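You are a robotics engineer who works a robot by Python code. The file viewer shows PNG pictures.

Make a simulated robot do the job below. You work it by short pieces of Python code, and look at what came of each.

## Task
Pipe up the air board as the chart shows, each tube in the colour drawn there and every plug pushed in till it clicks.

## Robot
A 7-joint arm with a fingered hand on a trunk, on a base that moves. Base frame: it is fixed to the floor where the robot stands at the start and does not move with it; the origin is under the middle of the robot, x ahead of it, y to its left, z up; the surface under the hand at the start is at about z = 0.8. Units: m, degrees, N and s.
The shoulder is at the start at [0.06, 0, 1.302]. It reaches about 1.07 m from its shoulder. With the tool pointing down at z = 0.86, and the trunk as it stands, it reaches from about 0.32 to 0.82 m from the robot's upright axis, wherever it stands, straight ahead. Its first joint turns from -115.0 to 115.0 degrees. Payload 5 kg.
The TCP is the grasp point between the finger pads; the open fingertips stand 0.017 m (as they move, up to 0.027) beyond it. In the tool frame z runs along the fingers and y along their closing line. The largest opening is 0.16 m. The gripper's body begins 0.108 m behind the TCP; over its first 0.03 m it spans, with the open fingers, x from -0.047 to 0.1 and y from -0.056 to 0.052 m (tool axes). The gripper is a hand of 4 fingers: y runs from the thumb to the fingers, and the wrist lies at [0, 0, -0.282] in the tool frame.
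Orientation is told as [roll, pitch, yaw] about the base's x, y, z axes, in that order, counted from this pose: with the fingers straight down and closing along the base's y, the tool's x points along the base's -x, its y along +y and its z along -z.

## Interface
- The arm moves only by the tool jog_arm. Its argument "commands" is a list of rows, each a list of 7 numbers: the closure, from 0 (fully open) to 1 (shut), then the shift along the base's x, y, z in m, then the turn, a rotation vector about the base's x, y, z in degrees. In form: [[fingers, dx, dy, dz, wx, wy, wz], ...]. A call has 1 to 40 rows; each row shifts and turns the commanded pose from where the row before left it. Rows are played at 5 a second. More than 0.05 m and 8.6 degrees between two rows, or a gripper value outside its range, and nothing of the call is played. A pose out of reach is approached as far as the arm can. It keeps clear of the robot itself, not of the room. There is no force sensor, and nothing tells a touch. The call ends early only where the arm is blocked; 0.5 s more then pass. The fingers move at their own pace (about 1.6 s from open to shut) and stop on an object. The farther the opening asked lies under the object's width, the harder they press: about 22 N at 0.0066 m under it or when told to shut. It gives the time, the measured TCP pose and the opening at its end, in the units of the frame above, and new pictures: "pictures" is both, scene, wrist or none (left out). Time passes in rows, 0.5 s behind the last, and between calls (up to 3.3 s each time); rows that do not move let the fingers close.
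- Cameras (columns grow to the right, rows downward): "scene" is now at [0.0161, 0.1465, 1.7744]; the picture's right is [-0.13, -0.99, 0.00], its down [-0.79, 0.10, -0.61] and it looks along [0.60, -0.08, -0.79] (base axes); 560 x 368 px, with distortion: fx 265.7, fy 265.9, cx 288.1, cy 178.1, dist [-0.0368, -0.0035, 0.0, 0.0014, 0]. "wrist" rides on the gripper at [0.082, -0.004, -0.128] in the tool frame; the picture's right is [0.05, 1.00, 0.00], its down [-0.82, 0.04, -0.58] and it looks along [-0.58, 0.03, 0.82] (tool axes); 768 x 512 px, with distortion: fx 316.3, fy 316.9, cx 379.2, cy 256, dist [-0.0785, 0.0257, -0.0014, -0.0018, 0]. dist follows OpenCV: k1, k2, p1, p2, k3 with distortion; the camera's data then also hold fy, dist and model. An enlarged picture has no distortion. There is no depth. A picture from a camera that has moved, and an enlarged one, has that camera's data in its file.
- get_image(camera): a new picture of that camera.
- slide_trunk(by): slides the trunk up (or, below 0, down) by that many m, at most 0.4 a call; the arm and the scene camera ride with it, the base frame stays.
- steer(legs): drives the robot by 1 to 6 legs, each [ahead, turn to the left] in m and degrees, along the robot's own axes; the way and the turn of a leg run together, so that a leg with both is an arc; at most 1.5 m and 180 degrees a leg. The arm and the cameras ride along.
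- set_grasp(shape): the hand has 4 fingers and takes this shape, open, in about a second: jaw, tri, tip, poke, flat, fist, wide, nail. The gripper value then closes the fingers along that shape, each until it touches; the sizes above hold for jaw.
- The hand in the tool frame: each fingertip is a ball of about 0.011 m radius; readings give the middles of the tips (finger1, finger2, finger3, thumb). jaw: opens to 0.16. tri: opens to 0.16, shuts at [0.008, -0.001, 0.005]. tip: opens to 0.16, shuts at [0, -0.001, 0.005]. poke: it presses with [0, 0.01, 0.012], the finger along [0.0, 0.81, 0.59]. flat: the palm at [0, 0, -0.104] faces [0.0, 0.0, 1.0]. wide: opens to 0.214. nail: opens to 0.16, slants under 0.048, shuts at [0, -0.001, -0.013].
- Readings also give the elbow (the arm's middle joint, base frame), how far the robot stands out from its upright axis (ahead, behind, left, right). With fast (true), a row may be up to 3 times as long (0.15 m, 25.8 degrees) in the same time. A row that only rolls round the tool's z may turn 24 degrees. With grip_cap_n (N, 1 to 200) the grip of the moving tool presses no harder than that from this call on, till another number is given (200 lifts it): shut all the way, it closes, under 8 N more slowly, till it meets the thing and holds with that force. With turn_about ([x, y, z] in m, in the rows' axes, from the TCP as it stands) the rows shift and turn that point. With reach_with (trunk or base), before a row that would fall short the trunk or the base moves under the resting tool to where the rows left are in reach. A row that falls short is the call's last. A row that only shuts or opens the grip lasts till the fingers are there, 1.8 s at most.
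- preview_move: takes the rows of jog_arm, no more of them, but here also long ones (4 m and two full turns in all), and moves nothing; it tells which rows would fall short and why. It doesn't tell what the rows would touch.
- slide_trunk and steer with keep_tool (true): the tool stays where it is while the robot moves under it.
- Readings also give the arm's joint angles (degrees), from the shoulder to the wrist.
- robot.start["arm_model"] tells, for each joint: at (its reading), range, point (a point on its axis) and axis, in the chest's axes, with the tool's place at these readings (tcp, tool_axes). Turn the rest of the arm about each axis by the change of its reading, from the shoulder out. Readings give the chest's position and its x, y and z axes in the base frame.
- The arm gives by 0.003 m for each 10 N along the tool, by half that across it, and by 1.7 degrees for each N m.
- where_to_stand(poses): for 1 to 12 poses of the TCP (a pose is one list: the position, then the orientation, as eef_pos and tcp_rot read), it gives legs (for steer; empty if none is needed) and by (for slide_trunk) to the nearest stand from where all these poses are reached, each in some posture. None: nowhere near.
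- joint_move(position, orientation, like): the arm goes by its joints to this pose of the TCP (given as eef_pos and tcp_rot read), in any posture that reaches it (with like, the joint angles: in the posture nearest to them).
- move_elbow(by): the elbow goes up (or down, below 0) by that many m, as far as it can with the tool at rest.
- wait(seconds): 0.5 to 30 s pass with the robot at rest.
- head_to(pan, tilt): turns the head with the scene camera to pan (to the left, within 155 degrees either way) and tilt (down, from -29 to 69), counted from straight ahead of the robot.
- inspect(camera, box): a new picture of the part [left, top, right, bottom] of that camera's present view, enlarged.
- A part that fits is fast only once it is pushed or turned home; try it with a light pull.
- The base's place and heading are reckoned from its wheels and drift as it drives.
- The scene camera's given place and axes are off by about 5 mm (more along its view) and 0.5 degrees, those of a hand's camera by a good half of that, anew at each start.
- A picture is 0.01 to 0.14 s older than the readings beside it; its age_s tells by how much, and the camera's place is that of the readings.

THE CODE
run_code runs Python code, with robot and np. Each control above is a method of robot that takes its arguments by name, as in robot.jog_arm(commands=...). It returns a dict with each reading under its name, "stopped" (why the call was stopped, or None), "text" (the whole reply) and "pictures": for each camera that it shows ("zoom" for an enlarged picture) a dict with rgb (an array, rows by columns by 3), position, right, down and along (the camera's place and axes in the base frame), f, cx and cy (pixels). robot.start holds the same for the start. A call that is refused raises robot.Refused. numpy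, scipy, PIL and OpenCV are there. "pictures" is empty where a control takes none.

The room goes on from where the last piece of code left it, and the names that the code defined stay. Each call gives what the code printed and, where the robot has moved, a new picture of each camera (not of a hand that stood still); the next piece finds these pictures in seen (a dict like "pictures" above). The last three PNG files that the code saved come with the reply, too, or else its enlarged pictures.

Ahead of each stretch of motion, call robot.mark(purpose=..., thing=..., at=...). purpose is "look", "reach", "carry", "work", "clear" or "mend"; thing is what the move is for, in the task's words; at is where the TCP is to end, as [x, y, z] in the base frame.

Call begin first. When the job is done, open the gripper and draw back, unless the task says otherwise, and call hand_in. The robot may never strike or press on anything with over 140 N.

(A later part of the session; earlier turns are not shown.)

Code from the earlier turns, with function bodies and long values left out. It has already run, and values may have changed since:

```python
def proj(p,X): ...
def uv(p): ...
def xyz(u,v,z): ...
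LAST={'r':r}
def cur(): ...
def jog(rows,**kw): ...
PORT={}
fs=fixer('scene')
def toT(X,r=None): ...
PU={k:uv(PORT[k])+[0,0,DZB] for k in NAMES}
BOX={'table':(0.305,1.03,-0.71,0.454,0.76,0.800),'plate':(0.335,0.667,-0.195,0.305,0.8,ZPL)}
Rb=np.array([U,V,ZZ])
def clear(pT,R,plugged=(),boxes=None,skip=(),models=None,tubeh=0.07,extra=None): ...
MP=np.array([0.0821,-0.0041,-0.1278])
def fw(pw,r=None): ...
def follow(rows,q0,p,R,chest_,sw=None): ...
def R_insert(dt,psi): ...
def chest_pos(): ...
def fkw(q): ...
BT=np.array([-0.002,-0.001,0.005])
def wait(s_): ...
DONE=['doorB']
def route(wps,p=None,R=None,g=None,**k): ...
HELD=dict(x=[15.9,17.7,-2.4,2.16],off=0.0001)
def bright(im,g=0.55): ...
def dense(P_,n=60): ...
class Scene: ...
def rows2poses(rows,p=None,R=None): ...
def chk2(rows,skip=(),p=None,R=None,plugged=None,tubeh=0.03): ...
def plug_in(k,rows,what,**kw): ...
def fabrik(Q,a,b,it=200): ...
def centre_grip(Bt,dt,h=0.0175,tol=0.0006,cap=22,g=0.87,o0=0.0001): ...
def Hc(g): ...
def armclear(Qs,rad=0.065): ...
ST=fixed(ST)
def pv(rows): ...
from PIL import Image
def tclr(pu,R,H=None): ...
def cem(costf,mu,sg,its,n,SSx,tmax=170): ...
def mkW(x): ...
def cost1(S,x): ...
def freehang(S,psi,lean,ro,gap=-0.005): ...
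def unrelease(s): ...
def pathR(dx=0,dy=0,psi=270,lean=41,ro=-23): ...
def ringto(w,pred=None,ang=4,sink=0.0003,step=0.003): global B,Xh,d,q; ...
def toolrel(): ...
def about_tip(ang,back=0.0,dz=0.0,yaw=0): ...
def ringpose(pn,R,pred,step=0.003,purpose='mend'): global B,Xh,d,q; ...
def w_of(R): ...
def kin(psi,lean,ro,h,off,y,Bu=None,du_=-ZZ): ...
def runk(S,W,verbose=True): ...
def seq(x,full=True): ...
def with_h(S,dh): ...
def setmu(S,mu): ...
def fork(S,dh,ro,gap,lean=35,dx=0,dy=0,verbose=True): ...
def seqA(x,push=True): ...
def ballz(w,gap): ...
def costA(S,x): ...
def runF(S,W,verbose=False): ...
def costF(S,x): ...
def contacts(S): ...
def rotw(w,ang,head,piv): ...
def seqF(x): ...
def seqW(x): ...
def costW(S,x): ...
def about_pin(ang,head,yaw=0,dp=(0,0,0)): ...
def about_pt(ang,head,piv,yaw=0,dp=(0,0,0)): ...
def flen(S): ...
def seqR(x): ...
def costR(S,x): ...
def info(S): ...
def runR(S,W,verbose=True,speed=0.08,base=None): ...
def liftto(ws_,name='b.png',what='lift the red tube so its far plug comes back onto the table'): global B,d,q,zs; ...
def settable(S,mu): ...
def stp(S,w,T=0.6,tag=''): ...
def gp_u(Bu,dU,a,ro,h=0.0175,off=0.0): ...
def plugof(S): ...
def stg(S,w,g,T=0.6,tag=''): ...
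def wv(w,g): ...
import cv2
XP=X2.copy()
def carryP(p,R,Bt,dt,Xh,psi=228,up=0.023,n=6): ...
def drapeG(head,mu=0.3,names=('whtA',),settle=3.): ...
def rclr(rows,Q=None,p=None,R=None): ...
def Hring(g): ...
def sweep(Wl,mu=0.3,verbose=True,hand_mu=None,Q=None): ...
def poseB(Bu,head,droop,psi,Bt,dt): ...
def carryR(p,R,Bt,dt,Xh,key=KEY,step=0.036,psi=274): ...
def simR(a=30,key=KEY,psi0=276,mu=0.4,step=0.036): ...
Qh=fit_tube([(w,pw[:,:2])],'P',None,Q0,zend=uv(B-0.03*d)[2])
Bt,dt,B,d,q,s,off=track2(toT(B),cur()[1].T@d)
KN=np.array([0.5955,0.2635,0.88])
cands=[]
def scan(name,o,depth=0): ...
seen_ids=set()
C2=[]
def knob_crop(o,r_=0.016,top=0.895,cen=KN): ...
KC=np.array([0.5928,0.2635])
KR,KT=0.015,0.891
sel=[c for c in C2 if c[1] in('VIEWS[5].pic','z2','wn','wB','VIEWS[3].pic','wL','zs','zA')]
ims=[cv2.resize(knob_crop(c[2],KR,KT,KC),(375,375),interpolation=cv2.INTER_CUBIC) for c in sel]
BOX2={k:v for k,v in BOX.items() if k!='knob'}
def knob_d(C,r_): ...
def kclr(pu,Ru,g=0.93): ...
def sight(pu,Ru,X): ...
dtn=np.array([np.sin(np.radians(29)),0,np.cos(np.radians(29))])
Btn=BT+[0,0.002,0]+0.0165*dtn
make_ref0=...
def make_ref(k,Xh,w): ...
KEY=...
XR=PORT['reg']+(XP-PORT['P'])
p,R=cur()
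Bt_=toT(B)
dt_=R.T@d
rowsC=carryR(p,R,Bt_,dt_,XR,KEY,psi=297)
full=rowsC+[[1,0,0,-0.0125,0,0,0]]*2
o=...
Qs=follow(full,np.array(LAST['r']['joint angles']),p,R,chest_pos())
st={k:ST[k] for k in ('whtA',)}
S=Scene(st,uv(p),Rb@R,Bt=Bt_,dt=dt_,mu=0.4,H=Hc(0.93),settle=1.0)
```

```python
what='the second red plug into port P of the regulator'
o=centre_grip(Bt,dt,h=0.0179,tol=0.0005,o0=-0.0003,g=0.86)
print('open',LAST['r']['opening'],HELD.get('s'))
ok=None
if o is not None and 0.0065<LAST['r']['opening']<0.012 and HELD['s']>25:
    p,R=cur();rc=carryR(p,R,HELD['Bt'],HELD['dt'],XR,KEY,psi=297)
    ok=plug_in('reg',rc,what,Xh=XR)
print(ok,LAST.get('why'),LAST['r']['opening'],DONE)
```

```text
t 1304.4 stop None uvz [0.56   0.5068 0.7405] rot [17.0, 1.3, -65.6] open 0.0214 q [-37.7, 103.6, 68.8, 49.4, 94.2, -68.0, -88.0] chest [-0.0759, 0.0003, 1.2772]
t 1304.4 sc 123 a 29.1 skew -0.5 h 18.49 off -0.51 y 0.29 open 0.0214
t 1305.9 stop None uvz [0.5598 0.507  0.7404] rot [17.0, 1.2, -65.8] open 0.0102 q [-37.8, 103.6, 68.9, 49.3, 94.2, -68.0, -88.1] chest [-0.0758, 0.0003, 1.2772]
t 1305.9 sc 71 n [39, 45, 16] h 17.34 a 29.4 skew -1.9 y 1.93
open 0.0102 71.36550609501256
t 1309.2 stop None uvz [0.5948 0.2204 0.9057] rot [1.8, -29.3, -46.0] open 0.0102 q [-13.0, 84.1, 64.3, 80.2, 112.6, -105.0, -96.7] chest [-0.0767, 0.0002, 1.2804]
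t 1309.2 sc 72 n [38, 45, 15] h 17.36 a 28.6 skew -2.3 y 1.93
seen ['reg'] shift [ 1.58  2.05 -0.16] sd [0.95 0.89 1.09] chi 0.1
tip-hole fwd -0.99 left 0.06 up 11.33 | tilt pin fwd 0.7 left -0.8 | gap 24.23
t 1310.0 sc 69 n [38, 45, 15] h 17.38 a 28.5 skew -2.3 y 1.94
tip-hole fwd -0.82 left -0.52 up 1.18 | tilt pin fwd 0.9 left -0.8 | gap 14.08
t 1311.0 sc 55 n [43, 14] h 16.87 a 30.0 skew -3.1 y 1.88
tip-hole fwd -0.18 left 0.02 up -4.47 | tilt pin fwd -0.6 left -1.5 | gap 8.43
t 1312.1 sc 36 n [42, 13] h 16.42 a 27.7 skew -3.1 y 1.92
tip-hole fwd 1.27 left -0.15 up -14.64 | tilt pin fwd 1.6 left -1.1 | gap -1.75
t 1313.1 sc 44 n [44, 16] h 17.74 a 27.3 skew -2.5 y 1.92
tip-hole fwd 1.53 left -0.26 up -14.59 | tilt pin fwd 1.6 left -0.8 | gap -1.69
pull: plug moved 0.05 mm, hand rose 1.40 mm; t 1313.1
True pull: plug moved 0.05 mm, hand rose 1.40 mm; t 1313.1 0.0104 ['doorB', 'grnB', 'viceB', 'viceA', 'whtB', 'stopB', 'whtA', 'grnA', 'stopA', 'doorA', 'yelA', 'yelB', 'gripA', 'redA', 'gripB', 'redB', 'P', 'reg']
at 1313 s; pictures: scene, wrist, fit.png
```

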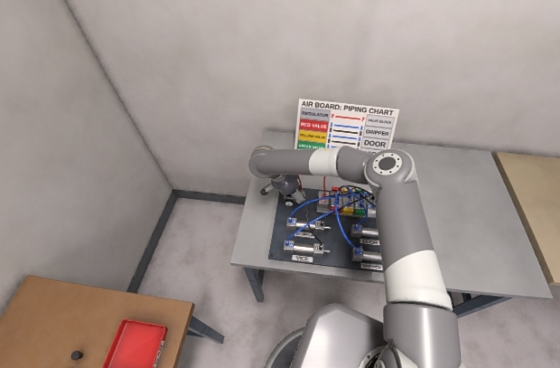

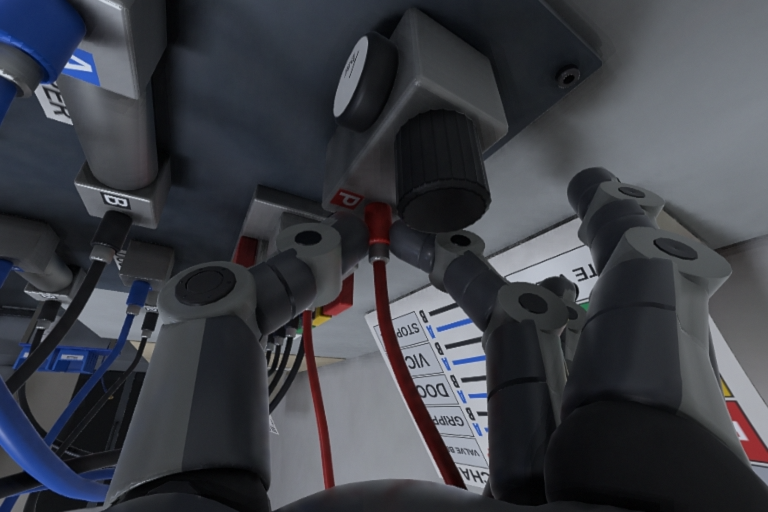

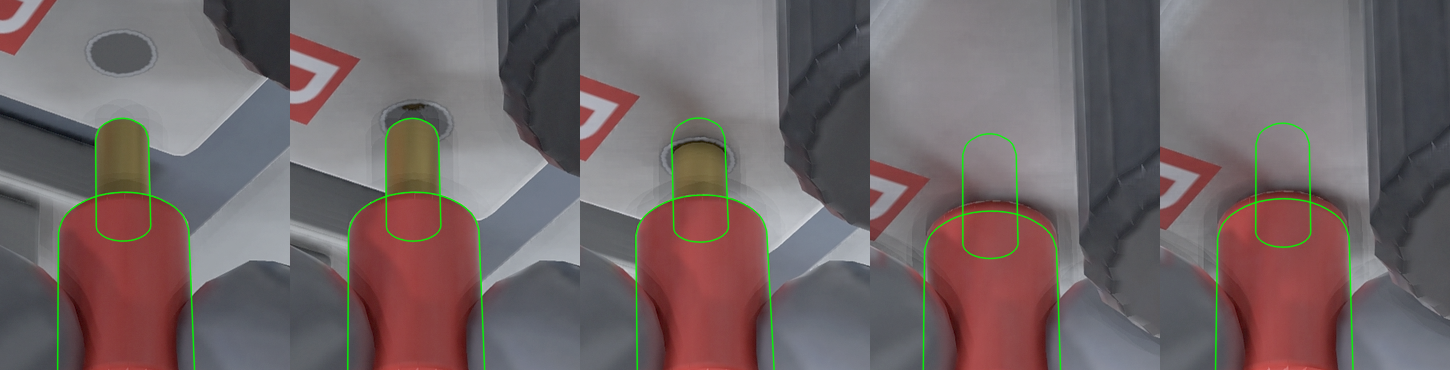

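```python
p,R=cur();print(uv(p),w_of(R));cam=uv(np.array(seen['scene']['position']))
S.rest(0.1);Qd=dense(S.pts('r'),120)
def occl(q):
    _,_,ps=fkw(np.array(q[:7]));P=np.array([uv(a) for a in ps]);tcp=uv(fkw(np.array(q[:7]))[0])
    C=np.vstack([P[1]+np.outer(np.linspace(0,1,10),P[3]-P[1]),P[3]+np.outer(np.linspace(0,1,10),P[5]-P[3]),P[5]+np.outer(np.linspace(0,1,6),tcp-P[5])]);o={}
    for k in DONE:
        v=PU[k]-cam;v/=np.linalg.norm(v);e=C-cam;o[k]=np.linalg.norm(e-np.outer(e@v,v),axis=1).min()-0.075
    k=min(o,key=o.get);return round(o[k]*1e3),k,[j for j in o if o[j]<0],P[3].round(2)
p1=p+[0,0,-0.003]
for fin in ([0.45,0.42,1.06,297,20,0],[0.36,0.46,1.06,300,20,0],[0.28,0.48,1.08,305,20,0],[0.22,0.48,1.08,310,20,0]):
    W1=[(np.r_[uv(p1-0.025*R[:,2]+[0,0,0.004]),w_of(R)],0.8),([0.565,0.285,0.985,297,28,0],0.68),(fin,0.0)]
    rws=route([wv(np.array(w_,float),g_) for w_,g_ in W1],p=p1,R=R,g=0.84,step=0.035,rstep=7)
    Qs=follow(rws,np.array(LAST['r']['joint angles']),p1,R,chest_pos());print(fin,len(rws),Qs[:,7].min(),Qs[-1,:7].round(),occl(Qs[-1]))
    print(' knob',[round(kclr(pu_,Ru_,row[0])[0]*1e3) for row,(pu_,Ru_) in zip(rws,rows2poses(rws,p1,R))]);rclr(rws,p=p1,R=R);armclear(Qs)
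```

```text
[0.5941 0.2173 0.8806] [297.0152  28.9163   1.8384]
[0.45, 0.42, 1.06, 297, 20, 0] 11 1.0 [ -31.   70.   71.   78.  142. -114.  -83.] (-70, 'grnB', ['doorB', 'grnB', 'whtB', 'whtA', 'grnA', 'doorA', 'yelA', 'yelB', 'gripA', 'redA', 'gripB', 'redB', 'P'], array([0.34, 0.13, 1.4 ]))
 knob [9, 17, 42, 68, 93, 119, 146, 174, 201, 227, 240]
 red 8 18 27 42 63 89 117 147 177 206 218
 others 28 28 46 63 74 91 113 138 155 169 178
 arm 134 159 184 207 229 248 265 280 293 303 307 | elbow [0.34 0.13 1.4 ] wrist [0.41 0.51 1.32]
[0.36, 0.46, 1.06, 300, 20, 0] 13 1.0 [ -37.   68.   70.   85.  144. -113.  -76.] (-70, 'yelB', ['doorB', 'grnB', 'viceB', 'whtB', 'stopB', 'whtA', 'grnA', 'doorA', 'yelA', 'yelB', 'gripA', 'redA', 'gripB', 'redB', 'P', 'reg'], array([0.32, 0.16, 1.42]))
 knob [9, 19, 47, 74, 99, 125, 152, 180, 208, 236, 264, 291, 304]
 red 8 18 29 45 71 98 128 158 189 216 243 271 285
 others 28 30 49 66 77 96 119 144 157 173 193 216 228
 arm 134 161 187 211 234 253 271 287 301 313 323 329 331 | elbow [0.32 0.16 1.42] wrist [0.31 0.54 1.32]
[0.28, 0.48, 1.08, 305, 20, 0] 16 1.0 [ -42.   64.   72.   90.  148. -113.  -71.] (-69, 'doorA', ['doorB', 'grnB', 'viceB', 'whtB', 'stopB', 'whtA', 'grnA', 'doorA', 'yelA', 'yelB', 'gripA', 'redA', 'gripB', 'redB', 'P', 'reg'], array([0.29, 0.18, 1.44]))
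 knob [9, 17, 43, 69, 94, 119, 145, 172, 199, 226, 254, 281, 309, 334, 359, 372]
 red 8 18 29 43 64 89 116 144 174 203 228 255 282 311 340 354
 others 28 29 48 64 74 90 112 136 151 165 183 203 225 249 273 286
 arm 134 159 184 208 230 250 268 285 300 315 327 335 341 346 351 353 | elbow [0.29 0.18 1.44] wrist [0.22 0.56 1.34]
[0.22, 0.48, 1.08, 310, 20, 0] 17 1.0 [ -44.   62.   73.   97.  148. -111.  -69.] (-73, 'redA', ['doorB', 'grnB', 'viceB', 'whtB', 'stopB', 'whtA', 'grnA', 'stopA', 'doorA', 'yelA', 'yelB', 'gripA', 'redA', 'gripB', 'redB', 'P', 'reg'], array([0.28, 0.19, 1.45]))
 knob [9, 18, 45, 72, 97, 122, 149, 176, 204, 232, 261, 290, 317, 344, 372, 400, 414]
 red 8 19 30 45 67 93 121 150 180 207 234 263 292 323 353 385 400
 others 28 30 50 66 75 91 113 136 147 163 182 203 227 252 277 304 317
 arm 134 161 186 210 233 253 271 289 304 318 331 339 345 350 355 360 362 | elbow [0.28 0.19 1.45] wrist [0.16 0.55 1.34]
at 1313 s; pictures: none, as the robot has not moved
```

```python
for fin in ([0.45,0.50,0.98,297,20,0],[0.40,0.56,0.98,300,15,0],[0.34,0.60,0.98,305,10,0],[0.28,0.62,1.0,310,5,0],[0.45,0.52,1.0,290,5,0]):
    W1=[(np.r_[uv(p1-0.025*R[:,2]+[0,0,0.004]),w_of(R)],0.8),([0.565,0.29,0.965,297,28,0],0.68),(fin,0.0)]
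    rws=route([wv(np.array(w_,float),g_) for w_,g_ in W1],p=p1,R=R,g=0.84,step=0.035,rstep=7)
    Qs=follow(rws,np.array(LAST['r']['joint angles']),p1,R,chest_pos());print(fin,len(rws),Qs[:,7].min(),Qs[-1,:7].round(),occl(Qs[-1]))
def port_crops(keys,cam='scene',half=0.035,size=300):
    full=(fs if cam=='scene' else fw)(robot.get_image(camera=cam)['pictures'][cam]);H_,W_=full['rgb'].shape[:2];out=[]
    for k in keys:
        X=PORT[k]+[0,0,0.008];c=proj(full,X);z_=(X-full['position'])@full['along'];s_=max(full['f']/z_*half,8)
        if not(0<c[0]<W_ and 0<c[1]<H_) or z_<0: out.append(np.zeros((size,size,3),np.uint8));continue
        sx=max(s_*1.5,W_/12);sy=sx*H_/W_;x0=np.clip(c[0]-sx,0,W_-2*sx);y0=np.clip(c[1]-sy,0,H_-2*sy)
        q=(fs if cam=='scene' else fw)(robot.inspect(camera=cam,box=[int(x0),int(y0),int(x0+2*sx),int(y0+2*sy)])['pictures']['zoom']);c=proj(q,X);z2=(X-q['position'])@q['along'];s2=q['f']/z2*half
        M=np.array([[size/2/s2,0,size/2-c[0]*size/2/s2],[0,size/2/s2,size/2-c[1]*size/2/s2]]);im=cv2.warpAffine(bright(q['rgb'],0.8),M,(size,size),flags=cv2.INTER_CUBIC)
        if cam=='wrist': im=np.ascontiguousarray(im[::-1,::-1])
        cv2.putText(im,k,(5,20),0,0.7,(255,255,0),2);out.append(im)
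    return out
def sheet(ims,n,name):
    ims=list(ims)
    while len(ims)%n: ims.append(np.zeros_like(ims[0]))
    Image.fromarray(np.vstack([np.hstack(ims[i:i+n]) for i in range(0,len(ims),n)])).save(name)
sheet(port_crops(['P','redA','redB','yelA','yelB','stopA','stopB','viceA','viceB','doorA','gripA','grnA']),4,'a.png')
```

```text
[0.45, 0.5, 0.98, 297, 20, 0] 12 1.0 [ -44.   81.   69.   59.  135. -114.  -87.] (-63, 'stopB', ['viceB', 'stopB', 'stopA', 'doorA', 'yelA', 'yelB', 'gripA', 'redA', 'gripB', 'redB', 'P', 'reg'], array([0.31, 0.21, 1.32]))
[0.4, 0.56, 0.98, 300, 15, 0] 14 1.0 [ -50.   83.   71.   57.  134. -111.  -88.] (-70, 'viceB', ['viceB', 'viceA', 'stopB', 'stopA', 'doorA', 'gripA', 'redA', 'P', 'reg'], array([0.29, 0.24, 1.32]))
[0.34, 0.6, 0.98, 305, 10, 0] 16 1.0 [ -51.   83.   74.   61.  133. -107.  -88.] (-69, 'viceB', ['viceB', 'viceA', 'stopB', 'stopA', 'gripA', 'P', 'reg'], array([0.29, 0.25, 1.32]))
[0.28, 0.62, 1.0, 310, 5, 0] 18 1.0 [ -51.   82.   77.   68.  133. -104.  -88.] (-70, 'viceB', ['viceB', 'viceA', 'stopB', 'stopA', 'doorA', 'gripA', 'redA', 'P', 'reg'], array([0.29, 0.25, 1.33]))
[0.45, 0.52, 1.0, 290, 5, 0] 12 1.0 [ -37.   81.   76.   64.  134. -103.  -87.] (-69, 'gripA', ['doorB', 'grnB', 'viceB', 'whtB', 'stopB', 'whtA', 'grnA', 'doorA', 'yelA', 'yelB', 'gripA', 'redA', 'gripB', 'redB', 'P', 'reg'], array([0.34, 0.17, 1.33]))
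at 1313 s; pictures: a.png
```

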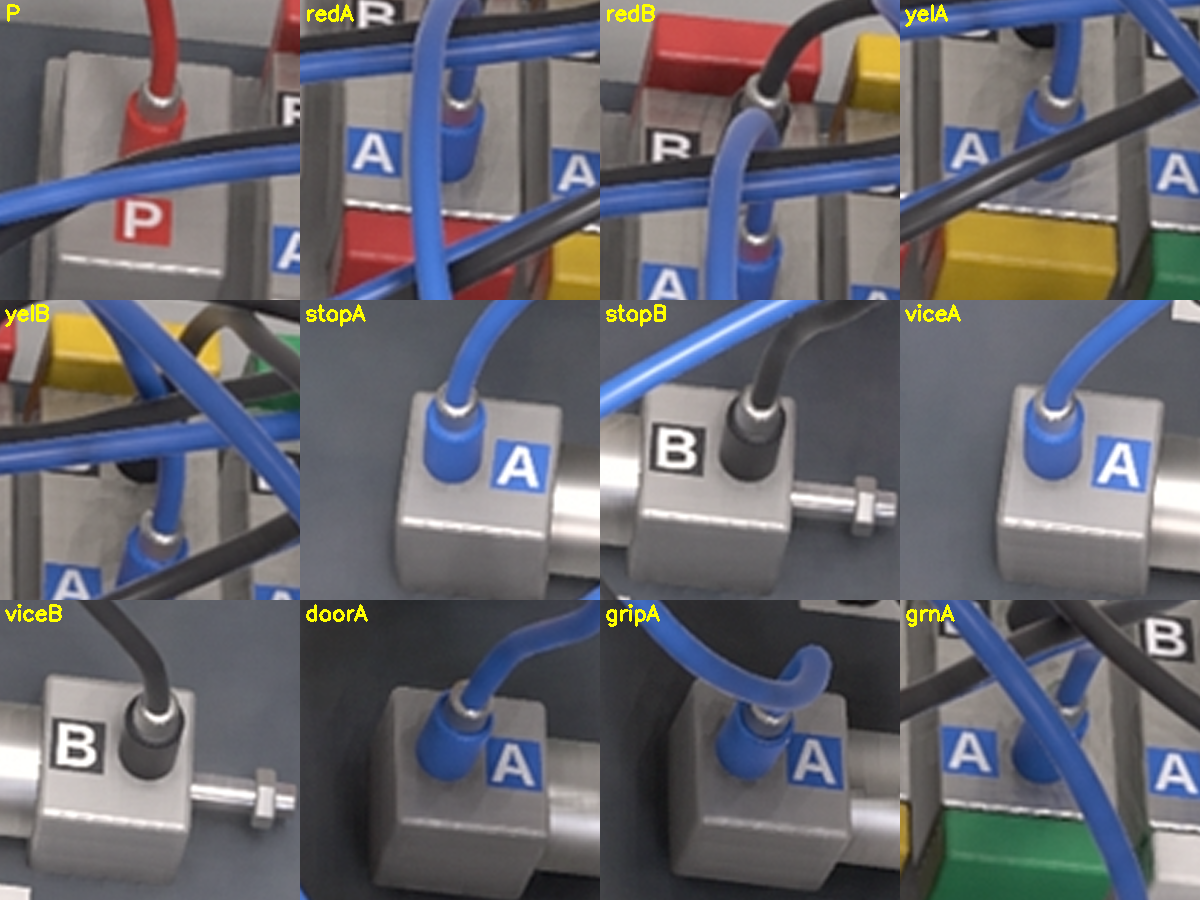

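```python
pre=port_crops(['stopB','doorA','viceB','gripA','doorB','gripB','reg','P'],cam='wrist');sheet(pre,4,'b.png')
p,R=cur();p1=p+[0,0,-0.003];fin=[0.45,0.50,0.99,297,27,0]
W1=[(np.r_[uv(p1-0.025*R[:,2]+[0,0,0.004]),w_of(R)],0.8),([0.565,0.29,0.968,297,28,0],0.62),(fin,0.0)]
rws=route([wv(np.array(w_,float),g_) for w_,g_ in W1],p=p1,R=R,g=0.84,step=0.035,rstep=7)
kk=[round(kclr(pu_,Ru_,row[0])[0]*1e3) for row,(pu_,Ru_) in zip(rws,rows2poses(rws,p1,R))];print(kk);rclr(rws,p=p1,R=R);c=chk2(rws,p=p1,R=R)
if min(kk)>=6 and pv([[0.84,0,0,-0.003,0,0,0]]+rws):
    robot.mark(purpose='clear',thing='the red plug seated in the regulator',at=list(map(float,xyz(*fin[:3]))))
    r=jog([[0.84,0,0,-0.003,0,0,0],[0.84,0,0,0,0,0,0],[0.84,0,0,0,0,0,0]],grip_cap_n=12)
    if r['opening']<0.018: r=wait(0.5)
    r=jog(rws+[[0,0,0,0,0,0,0]],grip_cap_n=12)
```

```text
[9, 16, 40, 62, 83, 108, 136, 165, 195, 226, 257, 272]
 red 7 19 34 55 85 116 148 180 212 244 276 291
 others 28 28 45 59 69 87 110 136 163 182 204 216
 rigid 0 11 36 58 78 103 123 146 171 174 175 175 ('f2', 'knob')
13 every row is in reach
t 1314.2 stop None uvz [0.5935 0.2162 0.8809] rot [2.1, -29.1, -46.2] open 0.0255 q [-12.9, 87.0, 63.7, 79.1, 109.1, -103.0, -97.1] chest [-0.076, 0.0013, 1.2868]
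t 1317.3 stop None uvz [0.4505 0.4988 0.9921] rot [0.0, -27.5, -44.8] open 0.1585 q [-50.2, 81.5, 64.7, 53.0, 138.1, -121.3, -84.0] chest [-0.0762, 0.0013, 1.2841]
at 1317 s; pictures: scene, wrist, b.png
```

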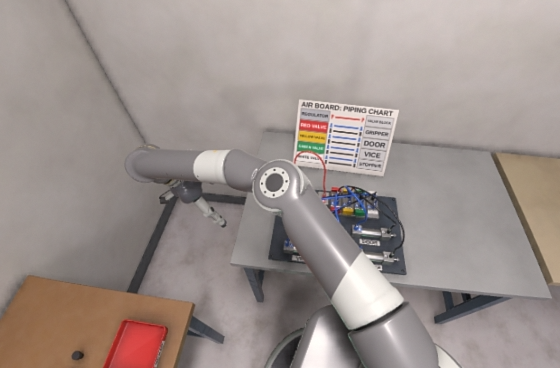

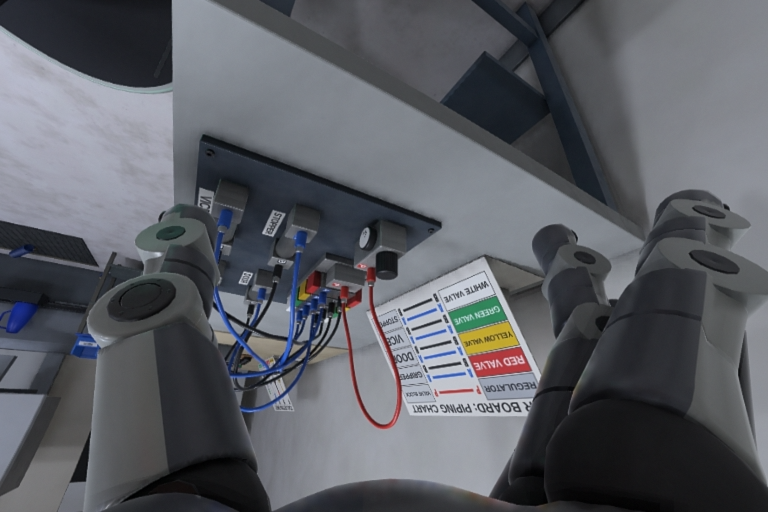

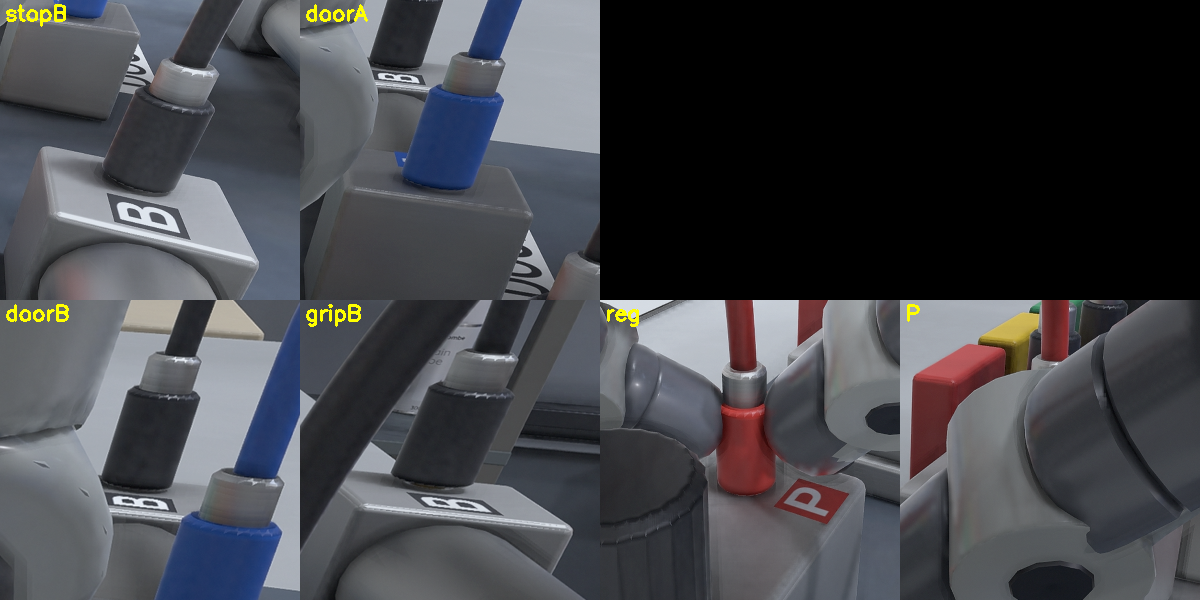

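```python
sheet(port_crops(['reg','P','redA','redB','yelA','yelB','grnA','grnB','stopA','viceA'],cam='wrist',half=0.03),5,'a.png')
sheet(port_crops(['whtA','whtB','grnA','grnB','yelA','yelB','doorA','doorB','gripA','gripB']),5,'b.png')
qc=robot.inspect(camera='scene',box=[280,92,410,178])['pictures']['zoom']['rgb'];qb=robot.inspect(camera='scene',box=[290,175,440,275])['pictures']['zoom']['rgb']
Image.fromarray(np.hstack([cv2.resize(qc,(840,554),interpolation=cv2.INTER_CUBIC),cv2.resize(qb,(840,554),interpolation=cv2.INTER_CUBIC)])).save('c.png')
print({k:(v[0],v[1]) for k,v in ST.items()})
```

```text
{'grnB': ('grnB', 'viceB'), 'grnA': ('grnA', 'viceA'), 'whtB': ('whtB', 'stopB'), 'doorB': ('doorB', 'yelB'), 'whtA': ('whtA', 'stopA'), 'doorA': ('doorA', 'yelA'), 'gripA': ('gripA', 'redA'), 'gripB': ('gripB', 'redB')}
at 1317 s; pictures: a.png, b.png, c.png
```

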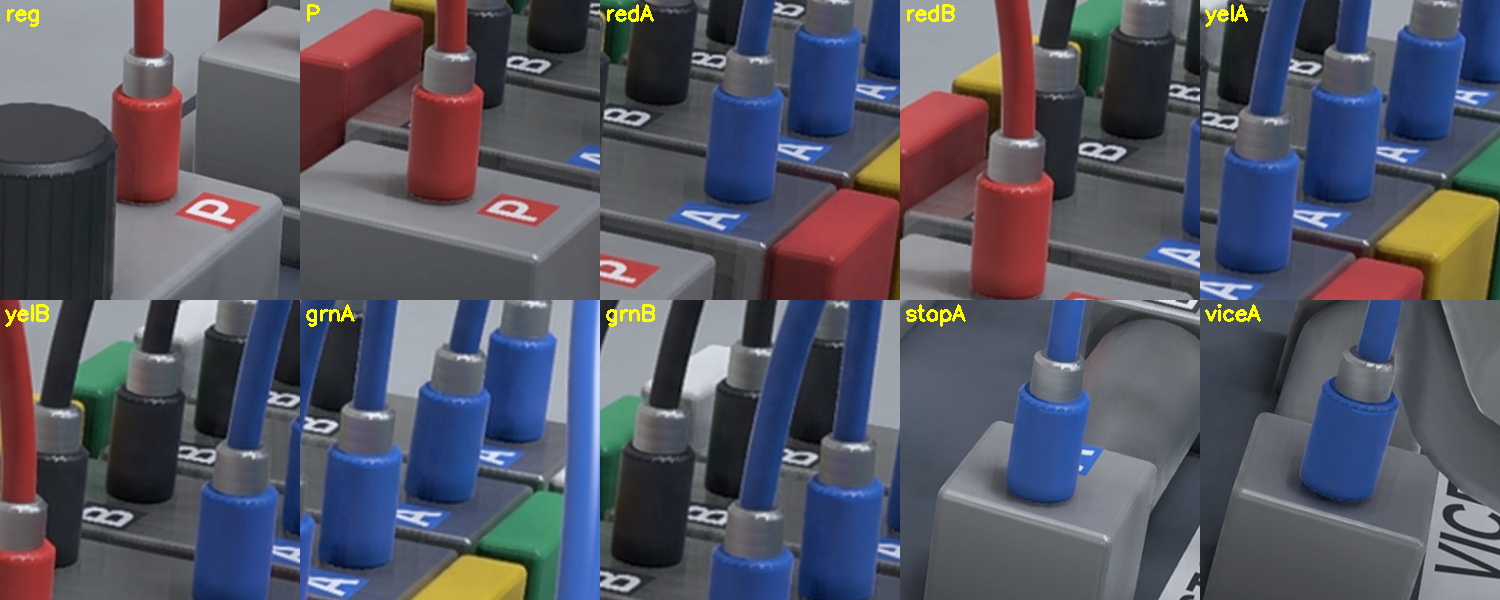

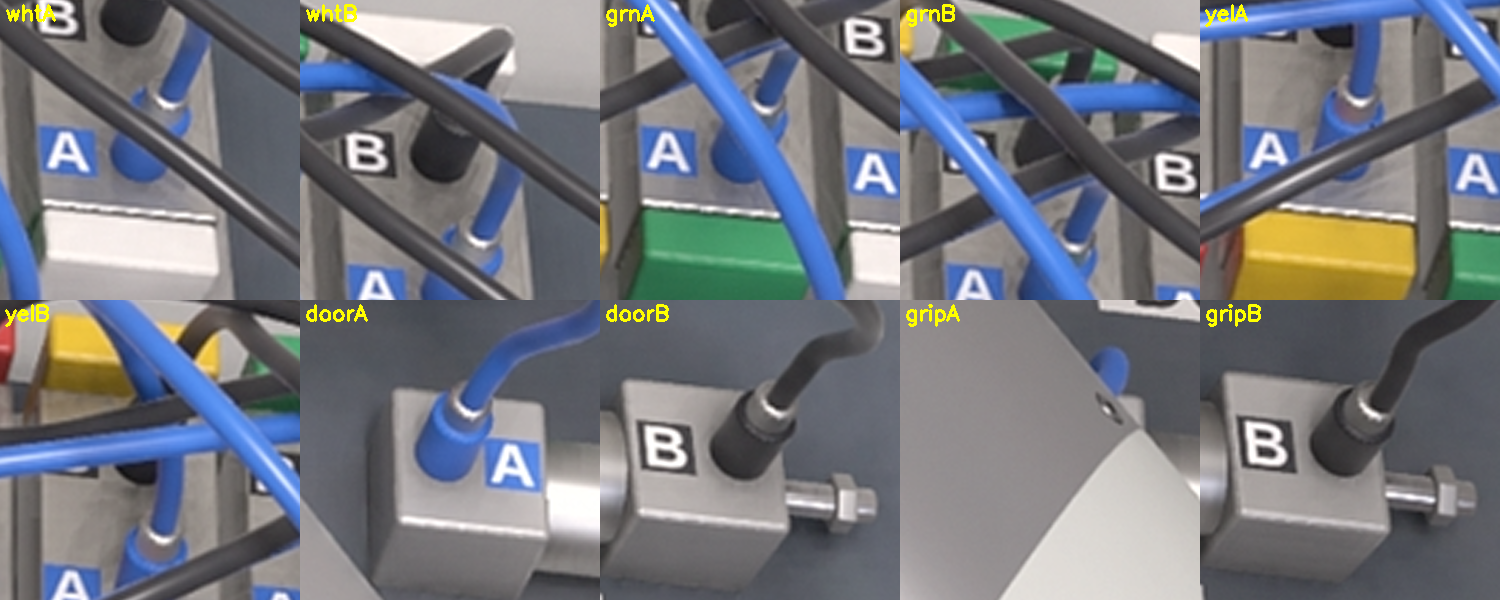

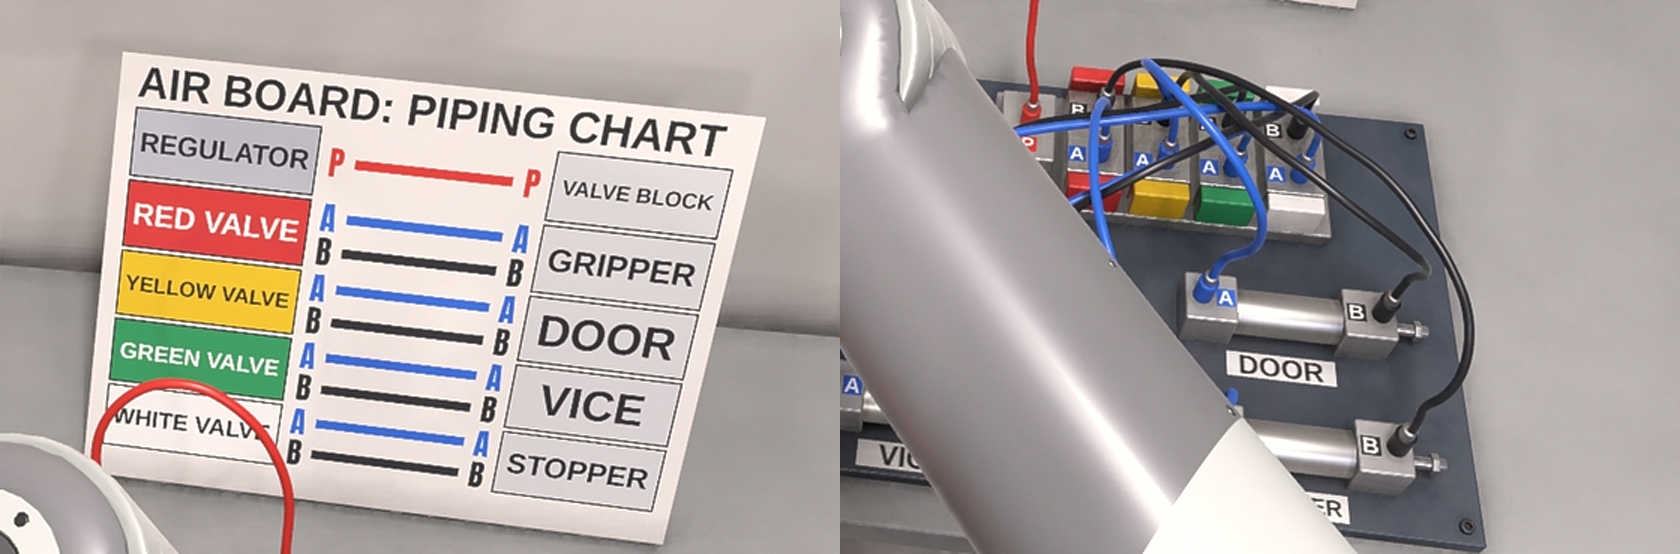

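Request:
hand_in()

```text
Handed in.
```

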